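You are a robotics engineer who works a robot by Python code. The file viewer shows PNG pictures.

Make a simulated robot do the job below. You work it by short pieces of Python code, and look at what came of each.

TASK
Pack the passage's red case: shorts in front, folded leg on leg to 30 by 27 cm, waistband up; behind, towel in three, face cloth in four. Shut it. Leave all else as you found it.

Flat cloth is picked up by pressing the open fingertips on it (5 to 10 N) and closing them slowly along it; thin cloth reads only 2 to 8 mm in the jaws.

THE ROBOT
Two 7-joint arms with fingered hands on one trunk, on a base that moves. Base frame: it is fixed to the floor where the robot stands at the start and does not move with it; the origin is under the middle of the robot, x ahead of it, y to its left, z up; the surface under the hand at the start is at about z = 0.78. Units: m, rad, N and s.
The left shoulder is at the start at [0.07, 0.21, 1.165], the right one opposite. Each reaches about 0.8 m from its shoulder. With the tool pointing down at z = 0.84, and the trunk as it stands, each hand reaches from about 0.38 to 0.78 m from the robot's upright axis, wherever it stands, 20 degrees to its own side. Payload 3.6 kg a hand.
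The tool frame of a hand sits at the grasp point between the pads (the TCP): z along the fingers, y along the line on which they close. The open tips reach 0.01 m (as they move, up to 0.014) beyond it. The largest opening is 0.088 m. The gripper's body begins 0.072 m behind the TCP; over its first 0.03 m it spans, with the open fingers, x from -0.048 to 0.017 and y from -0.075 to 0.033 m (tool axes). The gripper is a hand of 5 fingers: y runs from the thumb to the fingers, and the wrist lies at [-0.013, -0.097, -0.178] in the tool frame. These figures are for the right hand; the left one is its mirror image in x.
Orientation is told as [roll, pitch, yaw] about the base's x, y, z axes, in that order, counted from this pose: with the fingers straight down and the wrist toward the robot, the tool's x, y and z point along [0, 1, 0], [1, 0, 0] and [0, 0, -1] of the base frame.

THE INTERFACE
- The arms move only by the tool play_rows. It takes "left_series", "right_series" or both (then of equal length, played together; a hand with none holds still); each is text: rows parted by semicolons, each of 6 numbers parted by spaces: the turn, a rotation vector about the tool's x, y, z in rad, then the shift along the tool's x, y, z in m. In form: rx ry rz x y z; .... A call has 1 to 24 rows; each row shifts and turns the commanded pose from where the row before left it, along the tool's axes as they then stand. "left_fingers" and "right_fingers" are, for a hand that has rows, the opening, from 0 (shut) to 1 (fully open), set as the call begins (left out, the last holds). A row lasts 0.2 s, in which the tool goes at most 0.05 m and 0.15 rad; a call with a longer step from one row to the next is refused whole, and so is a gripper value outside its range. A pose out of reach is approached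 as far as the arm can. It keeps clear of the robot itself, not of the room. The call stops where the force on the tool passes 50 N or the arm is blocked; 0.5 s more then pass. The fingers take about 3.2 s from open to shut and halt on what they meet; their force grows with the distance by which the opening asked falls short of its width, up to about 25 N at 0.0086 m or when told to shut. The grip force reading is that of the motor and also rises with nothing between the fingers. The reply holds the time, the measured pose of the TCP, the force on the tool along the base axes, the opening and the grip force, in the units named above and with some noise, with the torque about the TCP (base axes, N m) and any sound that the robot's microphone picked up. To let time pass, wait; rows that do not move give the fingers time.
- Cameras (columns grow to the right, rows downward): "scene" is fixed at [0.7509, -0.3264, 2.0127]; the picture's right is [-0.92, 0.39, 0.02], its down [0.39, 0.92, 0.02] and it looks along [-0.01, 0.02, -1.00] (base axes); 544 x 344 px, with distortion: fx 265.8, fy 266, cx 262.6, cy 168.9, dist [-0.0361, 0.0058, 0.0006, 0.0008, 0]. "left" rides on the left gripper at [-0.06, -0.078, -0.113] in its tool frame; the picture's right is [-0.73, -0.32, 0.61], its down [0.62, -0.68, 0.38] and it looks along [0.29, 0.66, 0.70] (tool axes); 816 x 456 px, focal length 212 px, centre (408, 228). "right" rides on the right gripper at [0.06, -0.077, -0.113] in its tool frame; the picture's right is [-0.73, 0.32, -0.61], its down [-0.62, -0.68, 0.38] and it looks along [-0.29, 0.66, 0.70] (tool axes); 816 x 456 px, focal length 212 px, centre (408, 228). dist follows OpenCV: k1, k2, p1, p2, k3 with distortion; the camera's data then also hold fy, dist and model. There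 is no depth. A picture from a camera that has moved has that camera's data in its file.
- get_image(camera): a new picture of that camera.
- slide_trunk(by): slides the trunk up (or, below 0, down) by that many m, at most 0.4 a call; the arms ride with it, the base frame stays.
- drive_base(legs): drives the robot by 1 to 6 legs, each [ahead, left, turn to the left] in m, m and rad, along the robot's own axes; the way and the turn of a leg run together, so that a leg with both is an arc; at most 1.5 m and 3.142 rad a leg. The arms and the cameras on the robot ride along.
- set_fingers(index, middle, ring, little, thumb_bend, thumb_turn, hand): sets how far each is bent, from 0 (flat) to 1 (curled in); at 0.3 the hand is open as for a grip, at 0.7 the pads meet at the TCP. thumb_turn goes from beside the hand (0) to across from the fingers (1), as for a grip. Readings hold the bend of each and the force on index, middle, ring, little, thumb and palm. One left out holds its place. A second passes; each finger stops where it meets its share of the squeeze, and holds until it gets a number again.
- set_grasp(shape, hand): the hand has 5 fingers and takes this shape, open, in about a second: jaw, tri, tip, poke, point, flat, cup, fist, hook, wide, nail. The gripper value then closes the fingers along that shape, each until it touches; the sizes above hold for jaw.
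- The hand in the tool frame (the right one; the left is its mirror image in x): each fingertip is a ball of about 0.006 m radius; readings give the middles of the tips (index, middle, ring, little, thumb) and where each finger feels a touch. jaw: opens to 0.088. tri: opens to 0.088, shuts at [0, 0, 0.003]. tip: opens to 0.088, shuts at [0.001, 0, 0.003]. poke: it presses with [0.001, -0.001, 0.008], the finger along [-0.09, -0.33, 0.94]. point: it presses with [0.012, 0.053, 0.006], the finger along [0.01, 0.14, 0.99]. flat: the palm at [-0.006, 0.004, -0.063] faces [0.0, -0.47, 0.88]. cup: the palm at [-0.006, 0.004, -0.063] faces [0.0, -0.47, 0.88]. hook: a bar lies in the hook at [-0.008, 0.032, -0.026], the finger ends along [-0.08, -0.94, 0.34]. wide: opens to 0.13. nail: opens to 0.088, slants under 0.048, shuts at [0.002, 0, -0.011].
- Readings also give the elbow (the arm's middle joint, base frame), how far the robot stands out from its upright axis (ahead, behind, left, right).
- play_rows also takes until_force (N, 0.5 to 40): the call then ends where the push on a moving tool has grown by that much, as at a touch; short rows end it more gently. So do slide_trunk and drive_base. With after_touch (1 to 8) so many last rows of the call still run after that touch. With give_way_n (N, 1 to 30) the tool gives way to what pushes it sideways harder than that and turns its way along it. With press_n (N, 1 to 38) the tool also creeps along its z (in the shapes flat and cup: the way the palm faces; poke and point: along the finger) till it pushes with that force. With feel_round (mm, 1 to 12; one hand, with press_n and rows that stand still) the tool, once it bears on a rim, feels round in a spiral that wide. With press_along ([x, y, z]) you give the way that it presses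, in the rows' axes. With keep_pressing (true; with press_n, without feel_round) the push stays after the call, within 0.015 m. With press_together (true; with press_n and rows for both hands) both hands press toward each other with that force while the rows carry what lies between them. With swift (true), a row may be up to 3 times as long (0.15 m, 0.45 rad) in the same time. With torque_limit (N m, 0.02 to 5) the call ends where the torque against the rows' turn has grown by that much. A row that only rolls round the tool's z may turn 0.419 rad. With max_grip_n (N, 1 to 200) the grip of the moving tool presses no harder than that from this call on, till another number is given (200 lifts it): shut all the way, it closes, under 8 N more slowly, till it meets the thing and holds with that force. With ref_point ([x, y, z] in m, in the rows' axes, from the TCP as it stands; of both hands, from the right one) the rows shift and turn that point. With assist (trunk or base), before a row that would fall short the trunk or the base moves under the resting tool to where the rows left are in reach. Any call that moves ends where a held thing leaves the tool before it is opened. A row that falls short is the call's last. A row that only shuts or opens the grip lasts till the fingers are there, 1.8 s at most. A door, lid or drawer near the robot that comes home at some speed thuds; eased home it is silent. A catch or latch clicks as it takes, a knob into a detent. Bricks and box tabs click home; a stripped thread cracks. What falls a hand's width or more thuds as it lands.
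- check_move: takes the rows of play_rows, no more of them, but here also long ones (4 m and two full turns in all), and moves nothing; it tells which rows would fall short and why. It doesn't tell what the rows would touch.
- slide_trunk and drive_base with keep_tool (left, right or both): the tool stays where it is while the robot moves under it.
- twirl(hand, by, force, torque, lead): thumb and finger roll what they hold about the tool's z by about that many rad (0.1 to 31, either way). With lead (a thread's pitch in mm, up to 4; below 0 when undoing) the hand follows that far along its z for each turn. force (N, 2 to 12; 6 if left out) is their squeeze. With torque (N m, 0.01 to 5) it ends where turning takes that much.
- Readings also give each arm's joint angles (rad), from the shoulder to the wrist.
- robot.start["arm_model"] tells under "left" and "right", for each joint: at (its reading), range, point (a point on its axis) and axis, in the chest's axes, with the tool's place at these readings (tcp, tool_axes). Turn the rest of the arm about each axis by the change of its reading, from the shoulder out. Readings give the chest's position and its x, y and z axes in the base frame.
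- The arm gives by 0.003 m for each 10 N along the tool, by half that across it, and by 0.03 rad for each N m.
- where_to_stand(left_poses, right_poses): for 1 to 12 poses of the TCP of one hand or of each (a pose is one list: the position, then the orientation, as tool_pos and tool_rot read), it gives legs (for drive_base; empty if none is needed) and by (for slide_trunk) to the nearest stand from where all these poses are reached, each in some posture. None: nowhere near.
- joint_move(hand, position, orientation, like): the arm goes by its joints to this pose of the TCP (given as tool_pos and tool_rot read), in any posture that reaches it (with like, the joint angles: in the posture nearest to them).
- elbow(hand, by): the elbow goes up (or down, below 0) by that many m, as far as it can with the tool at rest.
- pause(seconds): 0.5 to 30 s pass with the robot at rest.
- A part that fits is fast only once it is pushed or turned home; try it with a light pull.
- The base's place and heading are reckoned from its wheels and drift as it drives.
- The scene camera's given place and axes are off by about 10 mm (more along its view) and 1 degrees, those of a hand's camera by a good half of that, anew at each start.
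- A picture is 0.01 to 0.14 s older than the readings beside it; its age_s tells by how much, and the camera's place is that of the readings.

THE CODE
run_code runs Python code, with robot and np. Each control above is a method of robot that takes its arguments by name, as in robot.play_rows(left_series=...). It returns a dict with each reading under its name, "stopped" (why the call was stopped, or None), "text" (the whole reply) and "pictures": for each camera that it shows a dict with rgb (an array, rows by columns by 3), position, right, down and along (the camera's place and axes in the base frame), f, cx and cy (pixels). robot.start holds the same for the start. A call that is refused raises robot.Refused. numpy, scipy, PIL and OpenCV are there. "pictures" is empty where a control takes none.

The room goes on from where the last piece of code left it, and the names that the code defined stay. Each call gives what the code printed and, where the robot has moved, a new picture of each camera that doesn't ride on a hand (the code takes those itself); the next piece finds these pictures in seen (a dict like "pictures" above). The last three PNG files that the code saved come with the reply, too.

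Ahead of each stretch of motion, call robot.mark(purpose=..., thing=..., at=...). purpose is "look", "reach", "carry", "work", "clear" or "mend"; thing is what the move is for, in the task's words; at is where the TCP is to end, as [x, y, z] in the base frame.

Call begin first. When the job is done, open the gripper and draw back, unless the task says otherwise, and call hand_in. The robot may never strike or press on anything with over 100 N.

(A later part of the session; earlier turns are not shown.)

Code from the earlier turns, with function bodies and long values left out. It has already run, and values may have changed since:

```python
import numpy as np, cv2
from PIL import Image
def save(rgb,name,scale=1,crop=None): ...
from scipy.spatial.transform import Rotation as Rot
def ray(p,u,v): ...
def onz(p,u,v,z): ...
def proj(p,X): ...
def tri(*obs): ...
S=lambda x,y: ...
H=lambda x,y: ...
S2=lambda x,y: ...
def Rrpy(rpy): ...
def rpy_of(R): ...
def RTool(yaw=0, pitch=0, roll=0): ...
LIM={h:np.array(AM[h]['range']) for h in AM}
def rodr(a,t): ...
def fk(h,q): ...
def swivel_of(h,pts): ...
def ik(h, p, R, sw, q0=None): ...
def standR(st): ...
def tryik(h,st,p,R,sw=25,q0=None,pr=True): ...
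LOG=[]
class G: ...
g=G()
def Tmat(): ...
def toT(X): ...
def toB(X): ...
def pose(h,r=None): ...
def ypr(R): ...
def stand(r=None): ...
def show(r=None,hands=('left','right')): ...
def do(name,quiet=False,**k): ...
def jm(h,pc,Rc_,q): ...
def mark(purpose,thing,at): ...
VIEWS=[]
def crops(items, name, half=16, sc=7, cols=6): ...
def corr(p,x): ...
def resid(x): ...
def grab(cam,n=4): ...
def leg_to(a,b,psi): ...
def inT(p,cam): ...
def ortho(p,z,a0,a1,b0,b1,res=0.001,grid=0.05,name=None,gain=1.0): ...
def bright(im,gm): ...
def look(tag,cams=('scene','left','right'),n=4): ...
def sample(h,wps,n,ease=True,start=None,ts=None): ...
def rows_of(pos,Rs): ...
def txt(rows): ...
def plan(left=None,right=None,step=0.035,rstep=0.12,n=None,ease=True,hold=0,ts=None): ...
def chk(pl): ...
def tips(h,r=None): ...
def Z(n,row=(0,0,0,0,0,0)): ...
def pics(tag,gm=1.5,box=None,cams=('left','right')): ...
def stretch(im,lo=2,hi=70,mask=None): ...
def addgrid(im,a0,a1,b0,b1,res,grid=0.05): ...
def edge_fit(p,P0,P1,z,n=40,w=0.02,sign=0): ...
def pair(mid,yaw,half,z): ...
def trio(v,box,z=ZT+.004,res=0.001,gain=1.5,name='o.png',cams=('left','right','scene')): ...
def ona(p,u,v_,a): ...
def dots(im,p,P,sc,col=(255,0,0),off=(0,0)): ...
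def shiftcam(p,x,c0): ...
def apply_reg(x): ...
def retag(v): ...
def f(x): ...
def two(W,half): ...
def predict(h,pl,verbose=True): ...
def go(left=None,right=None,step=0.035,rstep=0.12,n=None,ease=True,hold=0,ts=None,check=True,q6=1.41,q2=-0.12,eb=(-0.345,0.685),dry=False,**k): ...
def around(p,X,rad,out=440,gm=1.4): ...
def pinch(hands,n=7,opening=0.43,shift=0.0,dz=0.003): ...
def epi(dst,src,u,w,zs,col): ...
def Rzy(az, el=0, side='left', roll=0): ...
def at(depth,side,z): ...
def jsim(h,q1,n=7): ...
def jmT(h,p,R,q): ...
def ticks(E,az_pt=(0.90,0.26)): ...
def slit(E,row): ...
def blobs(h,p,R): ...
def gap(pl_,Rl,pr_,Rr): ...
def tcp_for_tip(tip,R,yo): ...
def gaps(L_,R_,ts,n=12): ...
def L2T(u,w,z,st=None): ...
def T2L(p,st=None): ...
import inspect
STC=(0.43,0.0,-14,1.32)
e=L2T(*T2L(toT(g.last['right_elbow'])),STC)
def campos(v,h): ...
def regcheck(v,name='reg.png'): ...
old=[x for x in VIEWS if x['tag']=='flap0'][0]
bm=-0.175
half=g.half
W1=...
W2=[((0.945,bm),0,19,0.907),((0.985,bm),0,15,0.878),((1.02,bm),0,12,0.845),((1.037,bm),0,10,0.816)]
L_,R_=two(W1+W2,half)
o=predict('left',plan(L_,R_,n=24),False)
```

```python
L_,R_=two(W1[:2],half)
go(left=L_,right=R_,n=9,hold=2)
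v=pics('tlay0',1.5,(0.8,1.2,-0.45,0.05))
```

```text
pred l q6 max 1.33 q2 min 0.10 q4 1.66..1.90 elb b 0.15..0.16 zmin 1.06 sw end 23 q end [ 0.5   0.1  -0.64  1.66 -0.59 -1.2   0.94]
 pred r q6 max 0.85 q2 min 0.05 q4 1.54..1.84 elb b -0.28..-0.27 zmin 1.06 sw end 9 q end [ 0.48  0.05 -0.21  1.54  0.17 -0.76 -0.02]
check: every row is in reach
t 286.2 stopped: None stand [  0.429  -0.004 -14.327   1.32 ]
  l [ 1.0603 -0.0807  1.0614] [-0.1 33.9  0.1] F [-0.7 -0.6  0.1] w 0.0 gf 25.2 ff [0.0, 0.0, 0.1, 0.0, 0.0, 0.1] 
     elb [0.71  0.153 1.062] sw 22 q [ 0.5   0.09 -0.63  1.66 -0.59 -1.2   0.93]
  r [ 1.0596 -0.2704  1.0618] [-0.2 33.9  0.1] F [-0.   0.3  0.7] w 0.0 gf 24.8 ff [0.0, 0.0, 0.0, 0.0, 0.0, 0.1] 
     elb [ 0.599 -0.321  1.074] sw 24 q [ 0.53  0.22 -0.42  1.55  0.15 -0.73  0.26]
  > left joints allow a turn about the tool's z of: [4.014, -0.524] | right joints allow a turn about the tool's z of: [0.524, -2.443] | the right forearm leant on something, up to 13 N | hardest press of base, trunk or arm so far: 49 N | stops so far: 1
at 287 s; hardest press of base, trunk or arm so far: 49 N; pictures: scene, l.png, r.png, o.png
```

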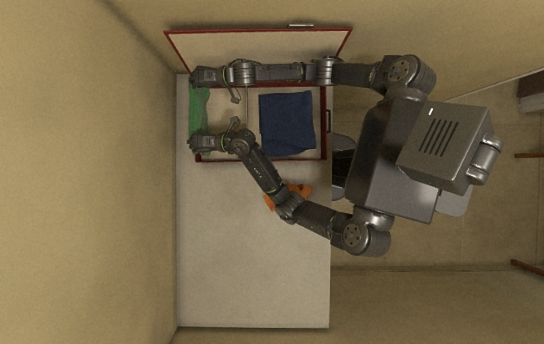

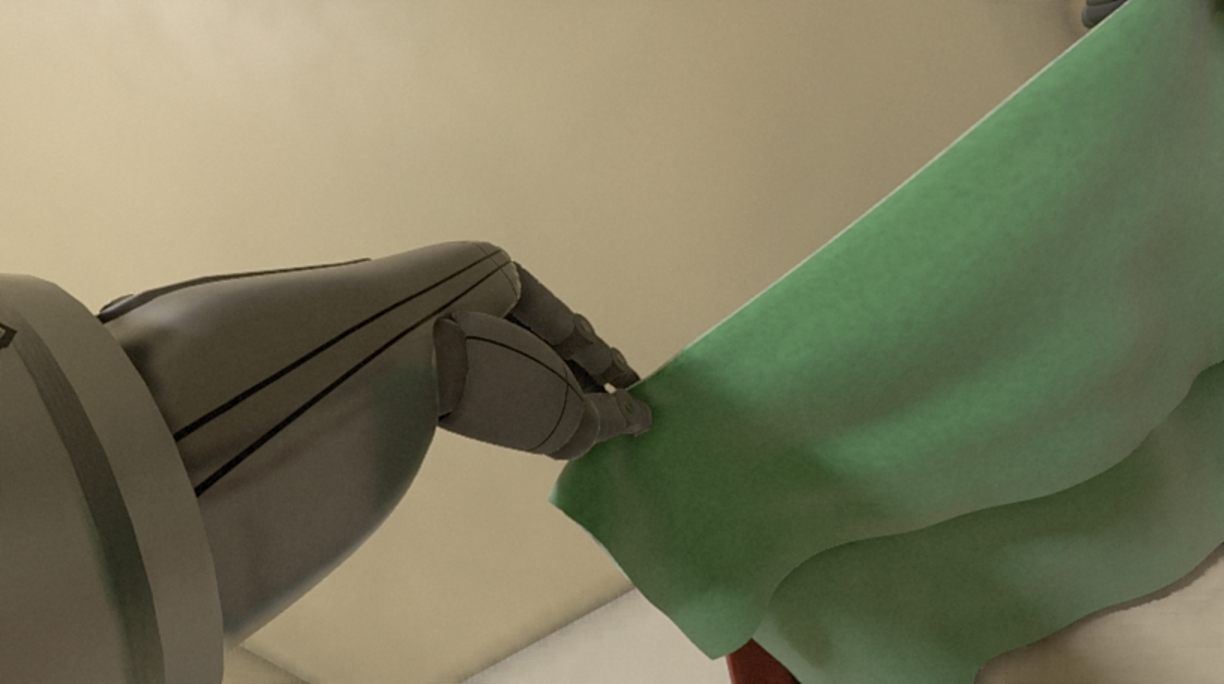

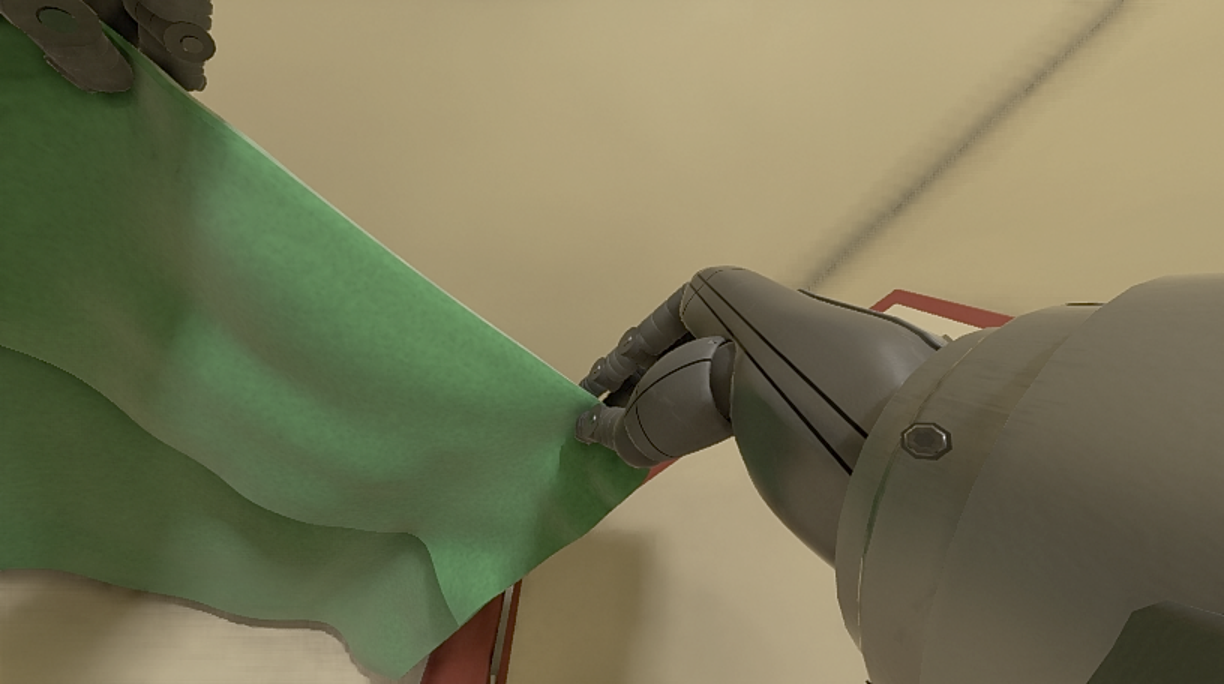

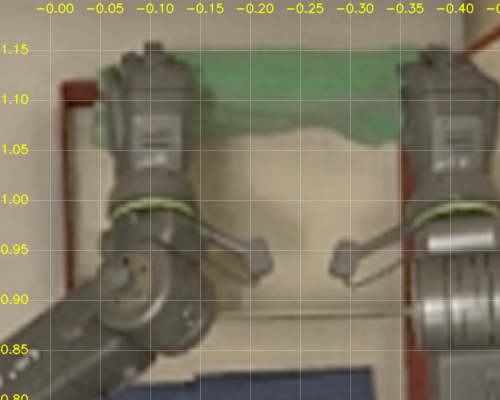

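```python
v=VIEWS[-1];old=[x for x in VIEWS if x['tag']=='tl2'][0]
A=ortho(old['scene'],0.878,0.47,1.17,-0.47,0.05,gain=1.5);B=ortho(v['scene'],0.878,0.47,1.17,-0.47,0.05,gain=1.5)
Image.fromarray(np.hstack([A,B])).save('o.png')
A=ortho(old['scene'],1.216,0.47,1.17,-0.47,-0.15,gain=1.5);B=ortho(v['scene'],1.216,0.47,1.17,-0.47,-0.15,gain=1.5)
Image.fromarray(np.hstack([A,B])).save('t.png')
print(g.last['stands out'])
```

```text
[0.7, 0.27, 0.29, 0.33]
at 287 s; hardest press of base, trunk or arm so far: 49 N; pictures: o.png, t.png
```

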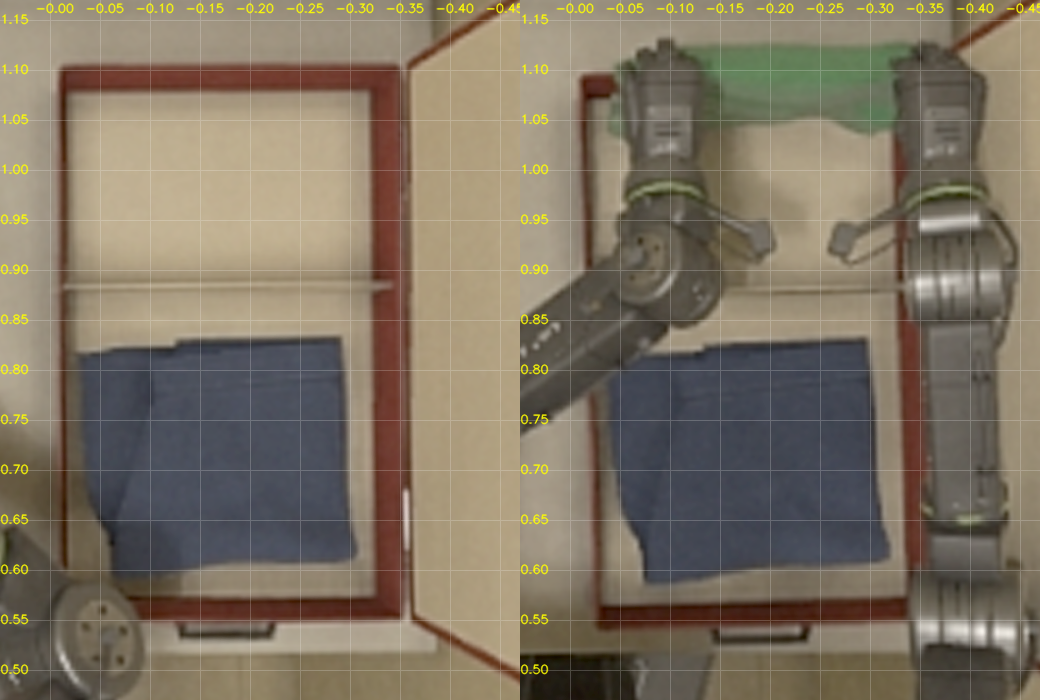

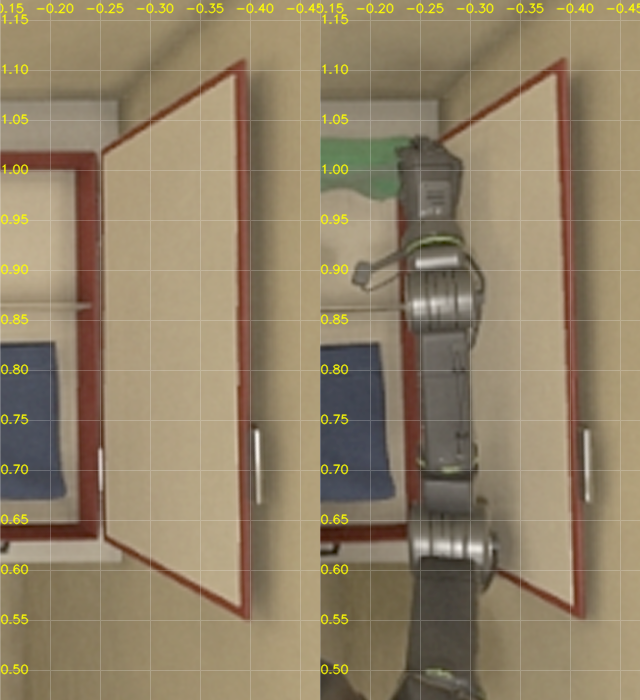

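```python
prev=None
for i,(k,kw,r) in enumerate(LOG):
    if prev is not None and k=='play_rows':
        for h in ('left','right'):
            if h+'_series' in kw and 'press_n' not in kw and 'until_force' not in kw:
                q=np.array(prev[h+'_joint angles'],float);p,R,pts,_=fk(h,q);s0=swivel_of(h,pts)
                rows=np.array([[float(x) for x in rr.split()] for rr in kw[h+'_series'].split(';')])
                for rw in rows:
                    p=p+R@rw[3:];R=R@Rot.from_rotvec(rw[:3]).as_matrix()
                    for it in range(6):
                        pp,RR,pts,ax=fk(h,q);e=np.r_[p-pp,Rot.from_matrix(R@RR.T).as_rotvec()*0.3]
                        J=np.vstack([np.cross(ax,pp-pts).T,ax.T*0.3]);q=q+J.T@np.linalg.solve(J@J.T+1e-4*np.eye(6),e)
                sp=swivel_of(h,fk(h,q)[2]);qa=np.array(r[h+'_joint angles']);pa=fk(h,qa)[2];sa=swivel_of(h,pa)
                if abs(sa-sp)>4 or sa<24: print(i,h[0],len(rows),'sw0 %.0f pred %.0f act %.0f'%(s0,sp,sa),'qpred',q.round(2),'qact',qa.round(2),'elb',pa[3].round(2),'wr',pa[5].round(2))
    if 'left_joint angles' in r: prev=r
```

```text
4 l 6 sw0 16 pred 13 act 18 qpred [ 0.51  0.18 -0.1   1.17  0.18 -1.02  0.05] qact [ 0.52  0.22 -0.16  1.18  0.21 -1.02  0.1 ] elb [ 0.24  0.27 -0.25] wr [ 0.53  0.26 -0.25]
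7 l 12 sw0 18 pred 24 act 24 qpred [ 0.17  0.34 -0.08  1.69  0.31 -0.86  0.06] qact [ 0.17  0.34 -0.08  1.68  0.32 -0.86  0.06] elb [ 0.14  0.31 -0.28] wr [ 0.43  0.29 -0.24]
9 r 13 sw0 30 pred 15 act 6 qpred [ 0.    0.3  -1.02  1.91 -0.93 -1.28  1.34] qact [-0.1   0.23 -0.9   1.91 -0.98 -1.18  1.25] elb [ 0.06 -0.26 -0.3 ] wr [ 0.23 -0.03 -0.3 ]
10 r 7 sw0 6 pred 6 act 6 qpred [-0.09  0.22 -0.85  2.01 -0.67 -1.29  1.03] qact [-0.1   0.22 -0.84  2.01 -0.68 -1.29  1.03] elb [ 0.06 -0.25 -0.3 ] wr [ 0.24 -0.03 -0.27]
11 r 22 sw0 6 pred 9 act 10 qpred [ 0.19 -0.   -0.77  1.67 -0.33 -1.36  0.8 ] qact [ 0.19  0.   -0.78  1.68 -0.33 -1.36  0.81] elb [ 0.15 -0.19 -0.3 ] wr [ 0.35  0.02 -0.25]
12 r 1 sw0 10 pred 10 act 9 qpred [ 0.19  0.   -0.78  1.67 -0.33 -1.35  0.81] qact [ 0.19  0.   -0.78  1.67 -0.33 -1.35  0.81] elb [ 0.15 -0.19 -0.3 ] wr [ 0.35  0.02 -0.26]
16 l 24 sw0 25 pred 19 act 23 qpred [ 0.06  0.25 -0.36  1.86  0.12 -1.19  0.24] qact [ 0.09  0.3  -0.41  1.86  0.13 -1.19  0.3 ] elb [ 0.12  0.29 -0.29] wr [ 0.38  0.17 -0.25]
18 l 8 sw0 23 pred 21 act 21 qpred [ 0.45  0.22 -0.33  1.47  0.15 -1.19  0.31] qact [ 0.44  0.22 -0.32  1.48  0.16 -1.19  0.3 ] elb [ 0.22  0.27 -0.26] wr [ 0.5   0.19 -0.21]
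20 l 4 sw0 21 pred 21 act 25 qpred [ 0.44  0.19 -0.35  1.33  0.13 -1.07  0.3 ] qact [ 0.46  0.23 -0.4   1.32  0.16 -1.05  0.35] elb [ 0.22  0.27 -0.26] wr [ 0.51  0.19 -0.25]
23 l 11 sw0 24 pred 3 act 104 qpred [ 0.33 -0.17 -0.6   1.48 -0.58 -1.49  1.04] qact [ 1.35  0.12 -2.04  1.48  0.7  -1.42  2.17] elb [ 0.36  0.22 -0.08] wr [ 0.42 -0.03 -0.22]
30 l 20 sw0 104 pred 116 act 132 qpred [ 1.6  -0.02 -2.14  1.59  0.42 -1.52  2.17] qact [ 1.75 -0.14 -2.34  1.6   0.59 -1.42  2.36] elb [0.37 0.15 0.04] wr [ 0.4  -0.06 -0.17]
32 l 19 sw0 132 pred 131 act 92 qpred [ 1.42 -0.2  -2.42  0.91  0.61 -1.07  2.19] qact [ 1.17 -0.04 -1.83  0.91  0.12 -1.18  1.88] elb [ 0.35  0.17 -0.13] wr [ 0.5  -0.05 -0.25]
33 l 13 sw0 92 pred 85 act 76 qpred [ 1.   -0.04 -1.89  1.1   0.07 -1.36  2.01] qact [ 0.92 -0.02 -1.75  1.1  -0.05 -1.36  1.92] elb [ 0.31  0.18 -0.19] wr [ 0.4  -0.07 -0.32]
38 l 8 sw0 48 pred 55 act 60 qpred [ 0.65 -0.23 -1.53  0.62 -0.   -0.98  1.72] qact [ 0.68 -0.23 -1.62  0.62  0.08 -0.98  1.75] elb [ 0.25  0.11 -0.23] wr [ 0.38 -0.09 -0.4 ]
44 r 9 sw0 32 pred 14 act 23 qpred [ 0.3   0.07 -0.34  0.94 -0.17 -0.62  0.55] qact [ 0.33  0.13 -0.48  0.94 -0.13 -0.63  0.67] elb [ 0.19 -0.24 -0.28] wr [ 0.44 -0.16 -0.41]
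49 l 20 sw0 63 pred -3 act -3 qpred [-0.07 -0.02 -0.32  1.73  0.43 -0.19  1.05] qact [-0.07 -0.02 -0.31  1.74  0.44 -0.2   1.04] elb [ 0.07  0.2  -0.31] wr [ 0.35  0.11 -0.31]
65 r 4 sw0 25 pred 22 act 23 qpred [ 0.28  0.18 -0.67  1.67 -0.8  -1.14  2.1 ] qact [ 0.29  0.18 -0.68  1.67 -0.8  -1.14  2.11] elb [ 0.18 -0.25 -0.29] wr [ 0.4  -0.07 -0.25]
68 r 10 sw0 23 pred 14 act 13 qpred [ 0.19  0.08 -0.69  1.59 -0.97 -1.25  2.31] qact [ 0.18  0.07 -0.67  1.59 -0.98 -1.24  2.3 ] elb [ 0.15 -0.21 -0.3 ] wr [ 0.38 -0.03 -0.29]
70 r 8 sw0 13 pred 11 act 11 qpred [ 0.11  0.08 -0.72  1.51 -1.08 -1.21  2.46] qact [ 0.1   0.08 -0.71  1.5  -1.09 -1.2   2.46] elb [ 0.12 -0.21 -0.3 ] wr [ 0.35 -0.03 -0.34]
71 r 2 sw0 11 pred 10 act 10 qpred [ 0.09  0.08 -0.72  1.49 -1.1  -1.2   2.49] qact [ 0.09  0.08 -0.72  1.49 -1.1  -1.2   2.48] elb [ 0.12 -0.21 -0.3 ] wr [ 0.34 -0.03 -0.35]
72 r 9 sw0 10 pred 12 act 12 qpred [ 0.09  0.11 -0.69  1.52 -1.07 -1.18  2.46] qact [ 0.09  0.11 -0.69  1.52 -1.07 -1.18  2.46] elb [ 0.12 -0.23 -0.3 ] wr [ 0.35 -0.05 -0.35]
74 r 9 sw0 12 pred 11 act 10 qpred [-0.    0.18 -0.67  1.91 -0.99 -1.31  2.2 ] qact [-0.01  0.17 -0.65  1.91 -1.   -1.3   2.19] elb [ 0.09 -0.24 -0.31] wr [ 0.31 -0.06 -0.27]
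84 l 14 sw0 28 pred 22 act 24 qpred [ 0.51  0.08 -0.67  1.92 -0.7  -1.32  0.82] qact [ 0.53  0.1  -0.69  1.92 -0.69 -1.34  0.85] elb [ 0.24  0.22 -0.25] wr [ 0.4   0.04 -0.1 ]
88 l 11 sw0 24 pred 23 act 22 qpred [ 0.5   0.1  -0.64  1.66 -0.59 -1.2   0.94] qact [ 0.5   0.09 -0.63  1.66 -0.59 -1.2   0.93] elb [ 0.23  0.22 -0.26] wr [ 0.45  0.05 -0.16]
88 r 11 sw0 8 pred 9 act 24 qpred [ 0.48  0.05 -0.21  1.54  0.17 -0.76 -0.02] qact [ 0.53  0.22 -0.42  1.55  0.15 -0.73  0.26] elb [ 0.24 -0.27 -0.25] wr [ 0.5  -0.16 -0.16]
at 287 s; hardest press of base, trunk or arm so far: 49 N; pictures: none, as the robot has not moved
```

```python
def evalst(st,yaw,path,swr=28,swl=20,pr=False):
    o=[];qr=g.last['right_joint angles'];ql=g.last['left_joint angles']
    for m,_,p,z in path:
        Pl,Pr=pair(m,1.8,half,z)
        qr,er,PR=tryik('right',st,Pr,RTool(yaw,p),swr,qr,pr=pr);ql,el,PL=tryik('left',st,Pl,RTool(yaw,p),swl,ql,pr=pr)
        o.append([PR[3][1],PR[5][1],qr[3],er,ql[5],ql[1],ql[3],el])
    o=np.array(o);print(st,yaw,'R elb b %.3f wr b %.3f q4min %.2f err %.3f | L q6 %.2f q2 %.2f q4 %.2f err %.3f'%(o[:,0].min(),o[:,1].min(),o[:,2].min(),o[:,3].max(),o[:,4].min(),o[:,5].min(),o[:,6].min(),o[:,7].max()))
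path=[W1[1],W1[3],W1[4],W2[1],W2[3]]
for st in [(0.43,0.0,-14,1.32),(0.44,0.05,-14,1.32),(0.44,0.06,-20,1.30),(0.44,0.08,-22,1.29),(0.44,0.09,-18,1.29)]:
    for yaw in (0,-12): evalst(st,yaw,path)
for p in (34,10):
    Pl,Pr=pair((1,bm),1.8,half,0.9);print(gap(np.array(Pl),RTool(0,p),np.array(Pr),RTool(0,p)),gap(np.array(Pl),RTool(-12,p),np.array(Pr),RTool(-12,p)))
```

```text
(0.43, 0.0, -14, 1.32) 0 R elb b -0.332 wr b -0.282 q4min 0.63 err 0.000 | L q6 -1.31 q2 -0.03 q4 0.92 err 0.000
(0.43, 0.0, -14, 1.32) -12 R elb b -0.325 wr b -0.256 q4min 0.66 err 0.000 | L q6 -1.11 q2 0.02 q4 0.99 err 0.000
(0.44, 0.05, -14, 1.32) 0 R elb b -0.298 wr b -0.282 q4min 0.64 err 0.000 | L q6 -1.37 q2 -0.15 q4 0.72 err 0.000
(0.44, 0.05, -14, 1.32) -12 R elb b -0.286 wr b -0.256 q4min 0.70 err 0.000 | L q6 -1.18 q2 -0.08 q4 0.83 err 0.000
(0.44, 0.06, -20, 1.3) 0 R elb b -0.291 wr b -0.282 q4min 0.47 err 0.000 | L q6 -1.39 q2 -0.03 q4 0.98 err 0.000
(0.44, 0.06, -20, 1.3) -12 R elb b -0.280 wr b -0.256 q4min 0.57 err 0.000 | L q6 -1.26 q2 0.02 q4 1.06 err 0.000
(0.44, 0.08, -22, 1.29) 0 R elb b -0.277 wr b -0.282 q4min 0.27 err 0.000 | L q6 -1.39 q2 -0.04 q4 0.98 err 0.000
(0.44, 0.08, -22, 1.29) -12 R elb b -0.266 wr b -0.256 q4min 0.48 err 0.000 | L q6 -1.31 q2 0.02 q4 1.08 err 0.000
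(0.44, 0.09, -18, 1.29) 0 R elb b -0.273 wr b -0.282 q4min 0.57 err 0.000 | L q6 -1.39 q2 -0.14 q4 0.81 err 0.000
(0.44, 0.09, -18, 1.29) -12 R elb b -0.261 wr b -0.256 q4min 0.67 err 0.000 | L q6 -1.29 q2 -0.07 q4 0.92 err 0.000
0.025902814669758606 0.035012824743903756
0.025916088969664616 0.03510196541378066
at 287 s; hardest press of base, trunk or arm so far: 49 N; pictures: none, as the robot has not moved
```

```python
mark('mend','towel',(1.055,-0.27,1.062))
def two2(W,half,line=1.8):
    return [(pair(m,line,half,z)[0],RTool(y,p)) for m,y,p,z in W],[(pair(m,line,half,z)[1],RTool(y,p)) for m,y,p,z in W]
L_,R_=two2([((1.055,bm),-12,36,1.064)],half)
go(left=L_,right=R_,n=4,eb=(-0.33,0.685))
STC=(0.43,0.08,-22,1.28)
r=do('drive_base',legs=[leg_to(*STC[:3])],keep_tool='both')
print(r['stands out'])
v=pics('tlay1',1.5,(0.45,1.2,-0.45,0.25))
```

```text
pred l q6 max 1.17 q2 min 0.12 q4 1.68..1.77 elb b 0.16..0.19 zmin 1.06 sw end 28 q end [ 0.46  0.23 -0.64  1.77 -0.41 -1.03  0.84]
 pred r q6 max 0.78 q2 min 0.05 q4 1.56..1.57 elb b -0.31..-0.27 zmin 1.06 sw end 12 q end [ 0.47  0.05 -0.33  1.57 -0.24 -0.78  0.42]
check: every row is in reach
t 288.1 stopped: None stand [  0.429  -0.004 -14.327   1.321]
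  l [ 1.0521 -0.08    1.064 ] [-11.8  36.   -0.1] F [-0.6 -0.8 -0.7] w 0.0 gf 24.6 ff [0.0, 0.0, 0.0, 0.0, 0.1, 0.0] 
     elb [0.715 0.201 1.064] sw 30 q [ 0.48  0.25 -0.68  1.76 -0.41 -1.05  0.88]
  r [ 1.0587 -0.2695  1.064 ] [-11.9  35.9  -0. ] F [0.5 0.2 0.4] w 0.0 gf 25.0 ff [0.0, 0.1, 0.0, 0.1, 0.0, 0.0] 
     elb [ 0.6   -0.295  1.066] sw 20 q [ 0.5   0.14 -0.44  1.57 -0.24 -0.81  0.56]
  > left joints allow a turn about the tool's z of: [4.538, -0.873] | right joints allow a turn about the tool's z of: [0.524, -3.665] | hardest press of base, trunk or arm so far: 49 N | stops so far: 1
t 290.9 stopped: None stand [  0.429   0.078 -22.056   1.321]
  l [ 1.0504 -0.0819  1.064 ] [-12.1  36.    0. ] F [-0.4 -0.1 -0.3] w 0.0 gf 25.2 ff [0.0, 0.1, 0.0, 0.1, 0.0, 0.0] 
     elb [0.738 0.216 1.065] sw 27 q [ 0.51  0.17 -0.66  1.67 -0.53 -1.12  0.94]
  r [ 1.0568 -0.2714  1.0642] [-11.9  36.   -0.1] F [-0.5  0.5  0.5] w 0.0 gf 24.9 ff [0.1, 0.0, 0.0, 0.0, 0.0, 0.0] 
     elb [ 0.585 -0.254  1.093] sw 26 q [ 0.65  0.17 -0.5   1.36 -0.02 -0.65  0.46]
  > hardest press of base, trunk or arm so far: 49 N | stops so far: 1
[0.74, 0.27, 0.31, 0.32]
at 292 s; hardest press of base, trunk or arm so far: 49 N; pictures: scene, l.png, r.png, o.png
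```

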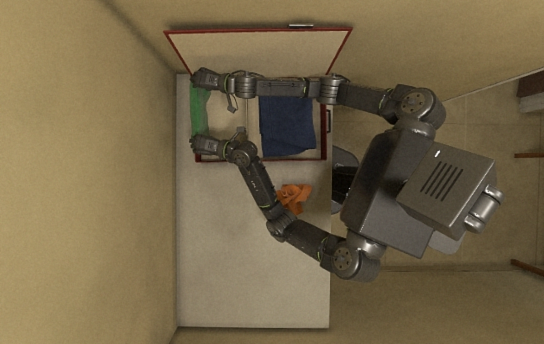

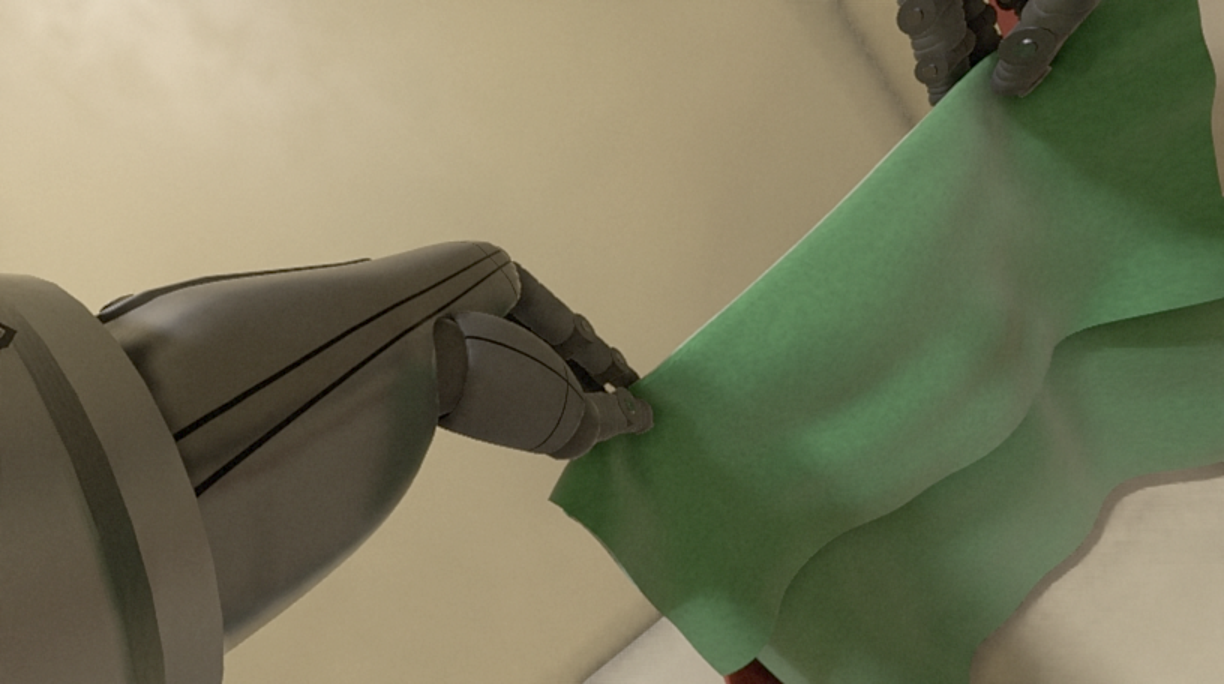

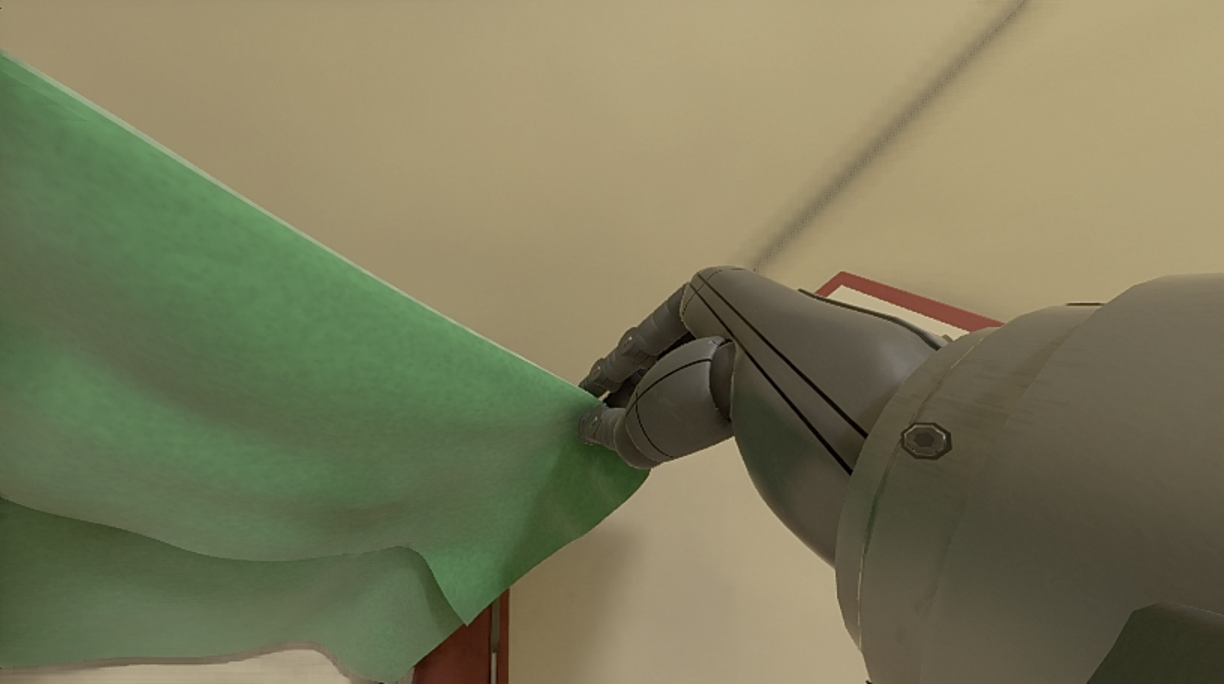

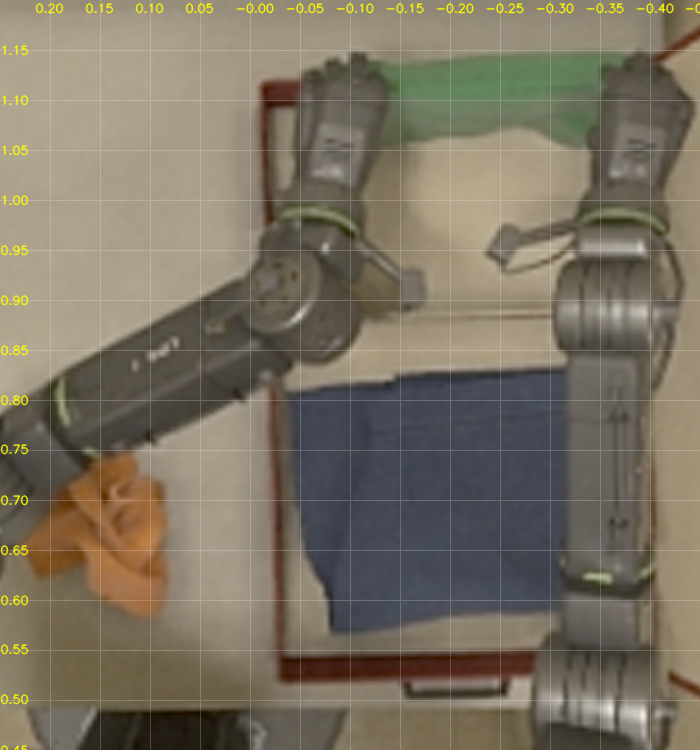

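```python
v=VIEWS[-1]
print('tail notch',tri((v['left'],*H(1112,490)),(v['right'],*H(322,648))))
print('flap notch',tri((v['left'],*H(1058,340)),(v['right'],*H(412,548))))
for z in (0.787,0.80):
    print(z,[onz(v['left'],*H(*p),z).round(3) for p in [(975,680),(985,640),(1040,583),(1090,535),(1112,490),(1220,463)]])
    print(z,[onz(v['right'],*H(*p),z).round(3) for p in [(0,668),(150,657),(322,648),(365,682)]])
regcheck(v,'reg1.png')
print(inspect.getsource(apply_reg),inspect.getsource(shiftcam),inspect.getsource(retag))
```

```text
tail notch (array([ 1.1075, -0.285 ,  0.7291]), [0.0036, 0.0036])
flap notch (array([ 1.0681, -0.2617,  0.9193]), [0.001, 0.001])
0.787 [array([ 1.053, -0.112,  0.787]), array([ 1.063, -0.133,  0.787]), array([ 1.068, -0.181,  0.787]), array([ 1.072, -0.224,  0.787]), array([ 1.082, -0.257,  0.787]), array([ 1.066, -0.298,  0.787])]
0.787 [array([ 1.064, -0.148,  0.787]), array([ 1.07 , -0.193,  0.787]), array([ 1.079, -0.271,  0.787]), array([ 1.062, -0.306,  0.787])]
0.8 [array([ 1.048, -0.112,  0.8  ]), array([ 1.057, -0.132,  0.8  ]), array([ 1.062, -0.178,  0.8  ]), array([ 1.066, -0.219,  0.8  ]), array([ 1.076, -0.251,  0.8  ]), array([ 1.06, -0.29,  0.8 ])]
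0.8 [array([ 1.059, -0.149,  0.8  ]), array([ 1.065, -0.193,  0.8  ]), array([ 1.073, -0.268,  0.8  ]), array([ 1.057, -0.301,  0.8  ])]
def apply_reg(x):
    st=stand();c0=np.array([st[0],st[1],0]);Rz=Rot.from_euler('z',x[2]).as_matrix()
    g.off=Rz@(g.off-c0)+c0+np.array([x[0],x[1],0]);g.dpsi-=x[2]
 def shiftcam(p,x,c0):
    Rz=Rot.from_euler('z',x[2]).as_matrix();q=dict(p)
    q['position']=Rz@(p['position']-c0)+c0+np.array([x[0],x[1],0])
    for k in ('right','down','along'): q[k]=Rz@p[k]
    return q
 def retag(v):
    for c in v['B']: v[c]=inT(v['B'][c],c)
at 292 s; hardest press of base, trunk or arm so far: 49 N; pictures: reg1.png
```

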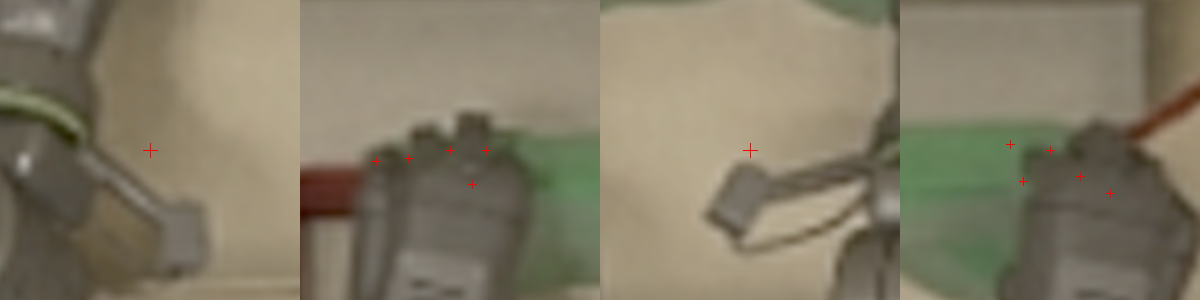

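```python
Y=-12
W1=[((1.058,bm),Y,35,1.056),((1.035,bm),Y,33,1.038),((0.985,bm),Y,30,0.992),((0.928,bm),Y,26,0.94)]
W2=[((0.945,bm),Y,25,0.915),((0.985,bm),Y,24,0.882),((1.02,bm),Y,23,0.847),((1.037,bm),Y,22,0.816)]
L_,R_=two2(W1+W2,half)
go(left=L_,right=R_,dry=True,n=24)
st=stand()
evalst(st,Y,[W1[0],W1[3],W2[1],W2[3]],pr=True)
evalst((*st[:3],1.28),Y,[W1[0],W1[3],W2[1],((1.037,bm),Y,12,0.816)])
```

```text
pred l q6 max 1.19 q2 min 0.03 q4 0.90..1.76 elb b 0.18..0.24 zmin 1.03 sw end 26 q end [ 0.48  0.03 -0.73  0.9  -0.74 -0.7   1.4 ]
 pred r q6 max 0.70 q2 min -0.14 q4 0.12..1.65 elb b -0.26..-0.20 zmin 1.04 sw end 170 q end [ 0.84 -0.14  0.06  0.12 -0.7   0.07  0.53]
check: right hand would fall short: row 23, 24 (row 23: the arm is stretched; short by 0.005 m and 0.0 rad; the last pose is in reach with the trunk moved by -0.1 m; with assist the robot looks for a place from which the rows are in reach)
dry ['right q2 -0.14', 'reach']
r [ 1.061 -0.27   1.056] err 0.000 sw 28 elb [ 0.59 -0.26  1.1 ] wr [ 0.88 -0.24  1.15] q [ 0.67  0.18 -0.54  1.3  -0.02 -0.64  0.5 ]
l [ 1.055 -0.08   1.056] err 0.000 sw 20 elb [0.72 0.2  1.06] wr [ 0.88 -0.03  1.15] q [ 0.46  0.1  -0.57  1.63 -0.55 -1.06  0.86]
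r [ 0.931 -0.27   0.94 ] err 0.000 sw 28 elb [ 0.47 -0.26  1.04] wr [ 0.77 -0.25  1.06] q [ 0.26  0.32 -0.46  1.62 -0.01 -0.67  0.45]
l [ 0.925 -0.08   0.94 ] err 0.000 sw 20 elb [0.66 0.24 1.03] wr [ 0.77 -0.03  1.06] q [ 0.23  0.16 -0.82  1.73 -0.68 -1.2   1.12]
r [ 0.988 -0.27   0.882] err 0.000 sw 28 elb [ 0.54 -0.24  1.06] wr [ 0.83 -0.25  1.01] q [ 0.46  0.19 -0.55  1.15 -0.06 -0.46  0.52]
l [ 0.982 -0.08   0.882] err 0.000 sw 20 elb [0.68 0.22 1.03] wr [ 0.83 -0.03  1.01] q [ 0.3   0.1  -0.71  1.39 -0.67 -0.95  1.17]
r [ 1.04  -0.27   0.816] err 0.014 sw 28 elb [ 0.65 -0.2   1.13] wr [ 0.87 -0.25  0.95] q [ 0.81 -0.11 -0.22  0.2  -2.84 -0.02  2.95]
l [ 1.034 -0.08   0.816] err 0.000 sw 20 elb [0.71 0.17 1.06] wr [ 0.88 -0.04  0.94] q [ 0.46 -0.01 -0.64  0.88 -0.8  -0.66  1.36]
(np.float64(0.4289128245659515), np.float64(0.07831204379820164), np.float64(-22.05552905822187), np.float64(1.3209999999999997)) -12 R elb b -0.257 wr b -0.249 q4min 0.20 err 0.014 | L q6 -1.20 q2 -0.01 q4 0.88 err 0.000
(np.float64(0.4289128245659515), np.float64(0.07831204379820164), np.float64(-22.05552905822187), 1.28) -12 R elb b -0.264 wr b -0.255 q4min 0.44 err 0.000 | L q6 -1.30 q2 0.03 q4 1.09 err 0.000
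at 292 s; hardest press of base, trunk or arm so far: 49 N; pictures: scene
```

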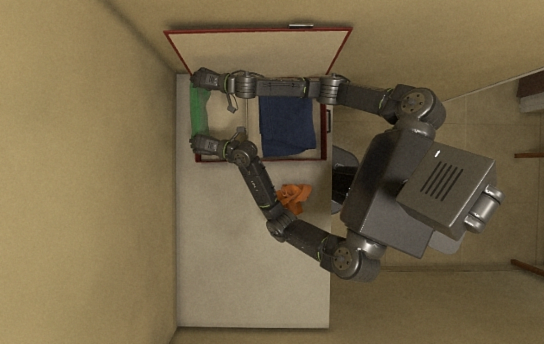

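```python
mark('carry','towel',(1.037,-0.27,0.816))
W1=[((1.058,bm),Y,36,1.056),((1.035,bm),Y,35,1.038),((0.985,bm),Y,33,0.992),((0.928,bm),Y,32,0.941)]
L_,R_=two2(W1,half)
go(left=L_,right=R_,n=14,eb=(-0.285,0.685))
v=pics('tlay2',1.5,(0.8,1.2,-0.45,0.05))
```

```text
pred l q6 max 1.13 q2 min 0.15 q4 1.65..1.73 elb b 0.22..0.24 zmin 1.02 sw end 18 q end [ 0.18  0.15 -0.82  1.72 -0.84 -1.12  1.19]
 pred r q6 max 0.64 q2 min 0.16 q4 1.33..1.63 elb b -0.26..-0.25 zmin 1.04 sw end 27 q end [ 0.21  0.31 -0.44  1.63 -0.13 -0.54  0.53]
check: every row is in reach
t 295.3 stopped: None stand [  0.428   0.078 -22.056   1.321]
  l [ 0.9249 -0.0806  0.9404] [-12.1  32.1  -0. ] F [0.2 0.1 0. ] w 0.0 gf 24.9 ff [0.0, 0.1, 0.0, 0.0, 0.0, 0.1] 
     elb [0.66  0.247 1.026] sw 22 q [ 0.22  0.18 -0.87  1.71 -0.81 -1.16  1.23]
  r [ 0.9308 -0.2697  0.9408] [-12.1  31.8   0.1] F [0.5 0.3 0.8] w 0.0 gf 24.4 ff [0.0, 0.1, 0.0, 0.0, 0.0, 0.0] 
     elb [ 0.462 -0.254  1.038] sw 28 q [ 0.22  0.32 -0.46  1.62 -0.13 -0.55  0.56]
  > left joints allow a turn about the tool's z of: [4.887, -0.524] | right joints allow a turn about the tool's z of: [0.524, -5.585] | hardest press of base, trunk or arm so far: 49 N | stops so far: 1
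at 295 s; hardest press of base, trunk or arm so far: 49 N; pictures: scene, l.png, r.png, o.png
```

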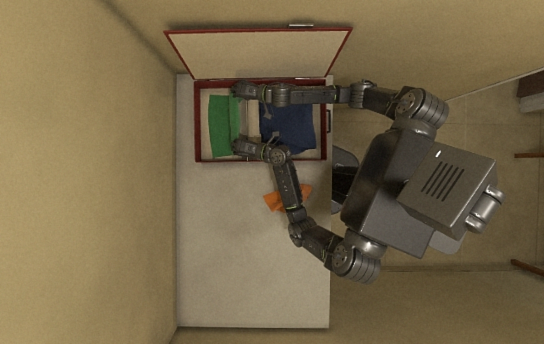

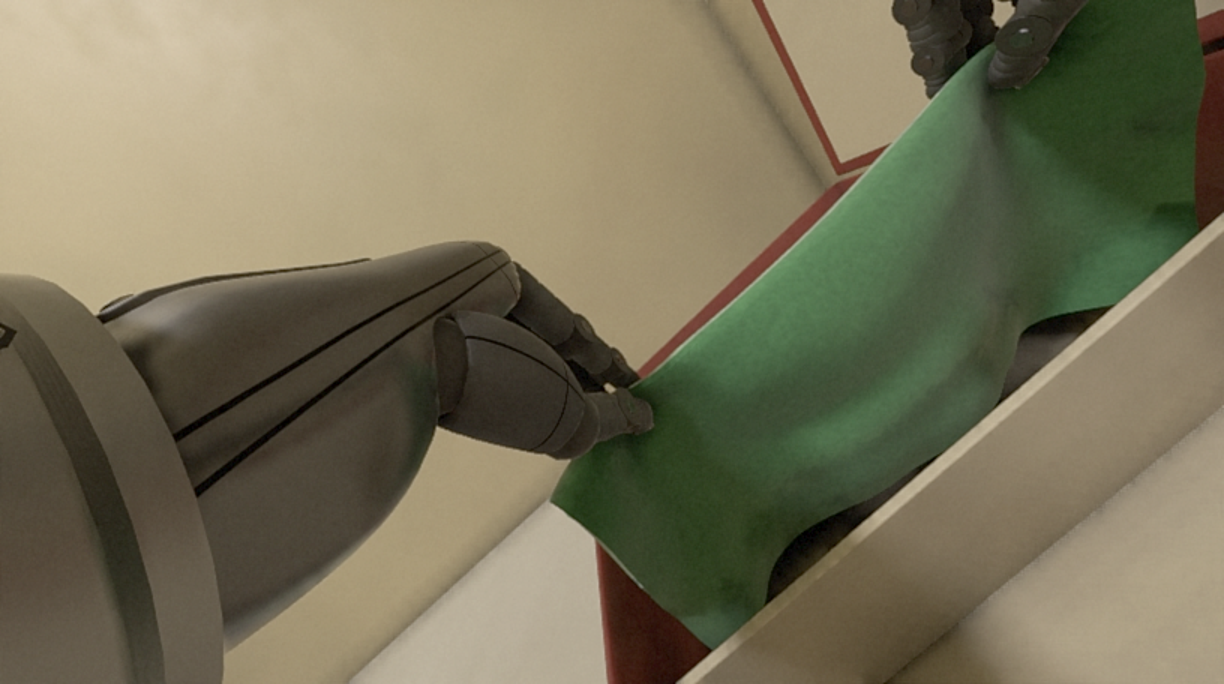

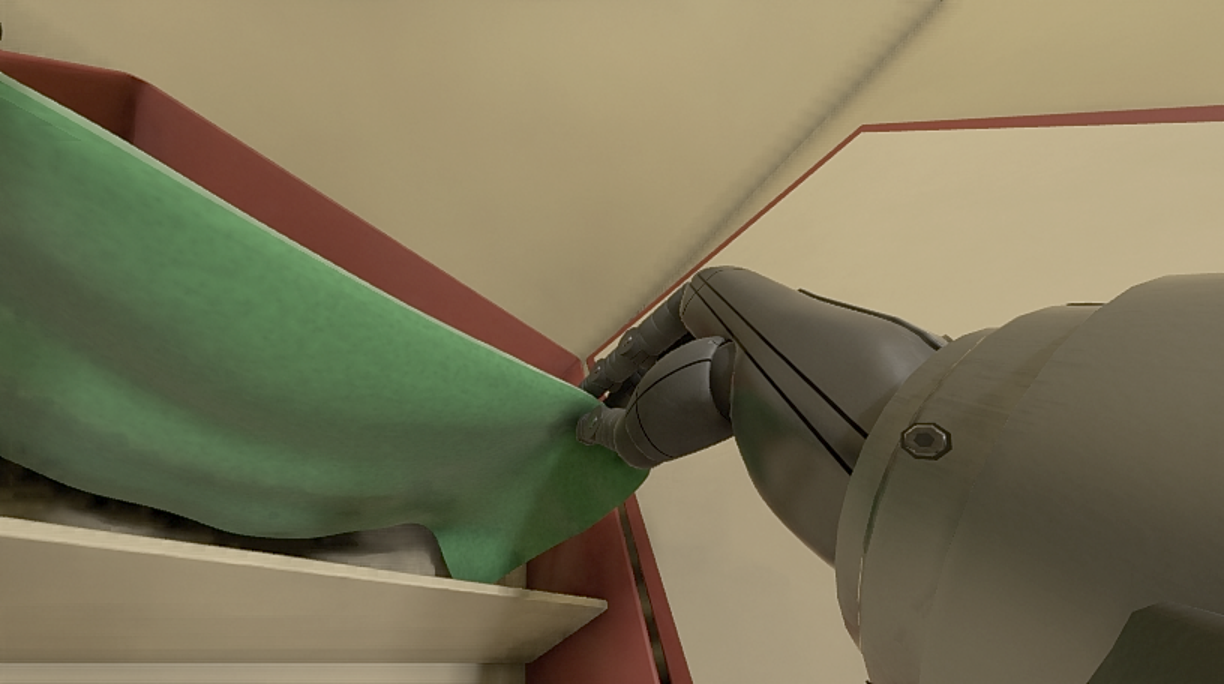

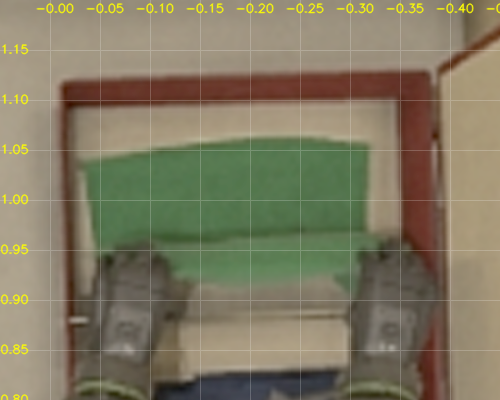

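```python
r=do('slide_trunk',by=-0.06,keep_tool='both')
bm=-0.171
W2=[((0.943,-0.174),Y,29,0.917),((0.982,-0.172),Y,23,0.882),((1.015,bm),Y,16,0.846),((1.030,bm),Y,12,0.817)]
L_,R_=two2(W2,half,line=2.5)
go(left=L_,right=R_,n=13,eb=(-0.285,0.685))
v=pics('tlay3',1.5,(0.8,1.2,-0.45,0.05))
```

```text
t 296.8 stopped: None stand [  0.428   0.078 -22.056   1.261]
  l [ 0.9251 -0.0801  0.9411] [-12.1  32.    0. ] F [-0.1 -0.1 -0.3] w 0.0 gf 24.8 ff [0.1, 0.0, 0.0, 0.0, 0.0, 0.1] 
     elb [0.672 0.243 0.971] sw 22 q [ 0.26  0.18 -0.85  1.88 -0.72 -1.29  1.07]
  r [ 0.9308 -0.2699  0.9406] [-12.1  31.8   0.1] F [-0.1  0.4  0.8] w 0.0 gf 25.1 ff [0.0, 0.0, 0.0, 0.1, 0.1, 0.1] 
     elb [ 0.468 -0.275  0.989] sw 31 q [ 0.27  0.38 -0.47  1.79 -0.04 -0.73  0.54]
  > hardest press of base, trunk or arm so far: 49 N | stops so far: 1
 pred l q6 max 1.28 q2 min 0.12 q4 1.23..1.86 elb b 0.20..0.24 zmin 0.97 sw end 28 q end [ 0.5   0.12 -0.71  1.23 -0.29 -1.    1.  ]
 pred r q6 max 0.72 q2 min 0.07 q4 0.74..1.76 elb b -0.27..-0.23 zmin 0.99 sw end 31 q end [ 0.75  0.07 -0.64  0.74  0.2  -0.55  0.37]
check: every row is in reach
t 300.3 stopped: None stand [  0.428   0.079 -22.056   1.261]
  l [ 1.0258 -0.0765  0.8175] [-12.   12.1  -0.1] F [ 0.5 -0.4  2.4] w 0.0 gf 25.0 ff [0.1, 0.0, 0.2, 0.1, 0.0, 0.0] 
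     elb [0.728 0.202 1.001] sw 28 q [ 0.49  0.12 -0.7   1.24 -0.29 -1.    1.  ]
  r [ 1.0349 -0.2656  0.8186] [-12.1  12.3  -0.1] F [-0.1  0.4  3.4] w 0.0 gf 24.9 ff [0.0, 0.0, 0.1, 0.0, 0.1, 0.0] 
     elb [ 0.619 -0.23   1.052] sw 31 q [ 0.75  0.07 -0.63  0.75  0.18 -0.55  0.36]
  > left joints allow a turn about the tool's z of: [1.92, -1.047] | right joints allow a turn about the tool's z of: [0.698, -0.175] | hardest press of base, trunk or arm so far: 49 N | stops so far: 1
at 300 s; hardest press of base, trunk or arm so far: 49 N; pictures: scene, l.png, r.png, o.png
```

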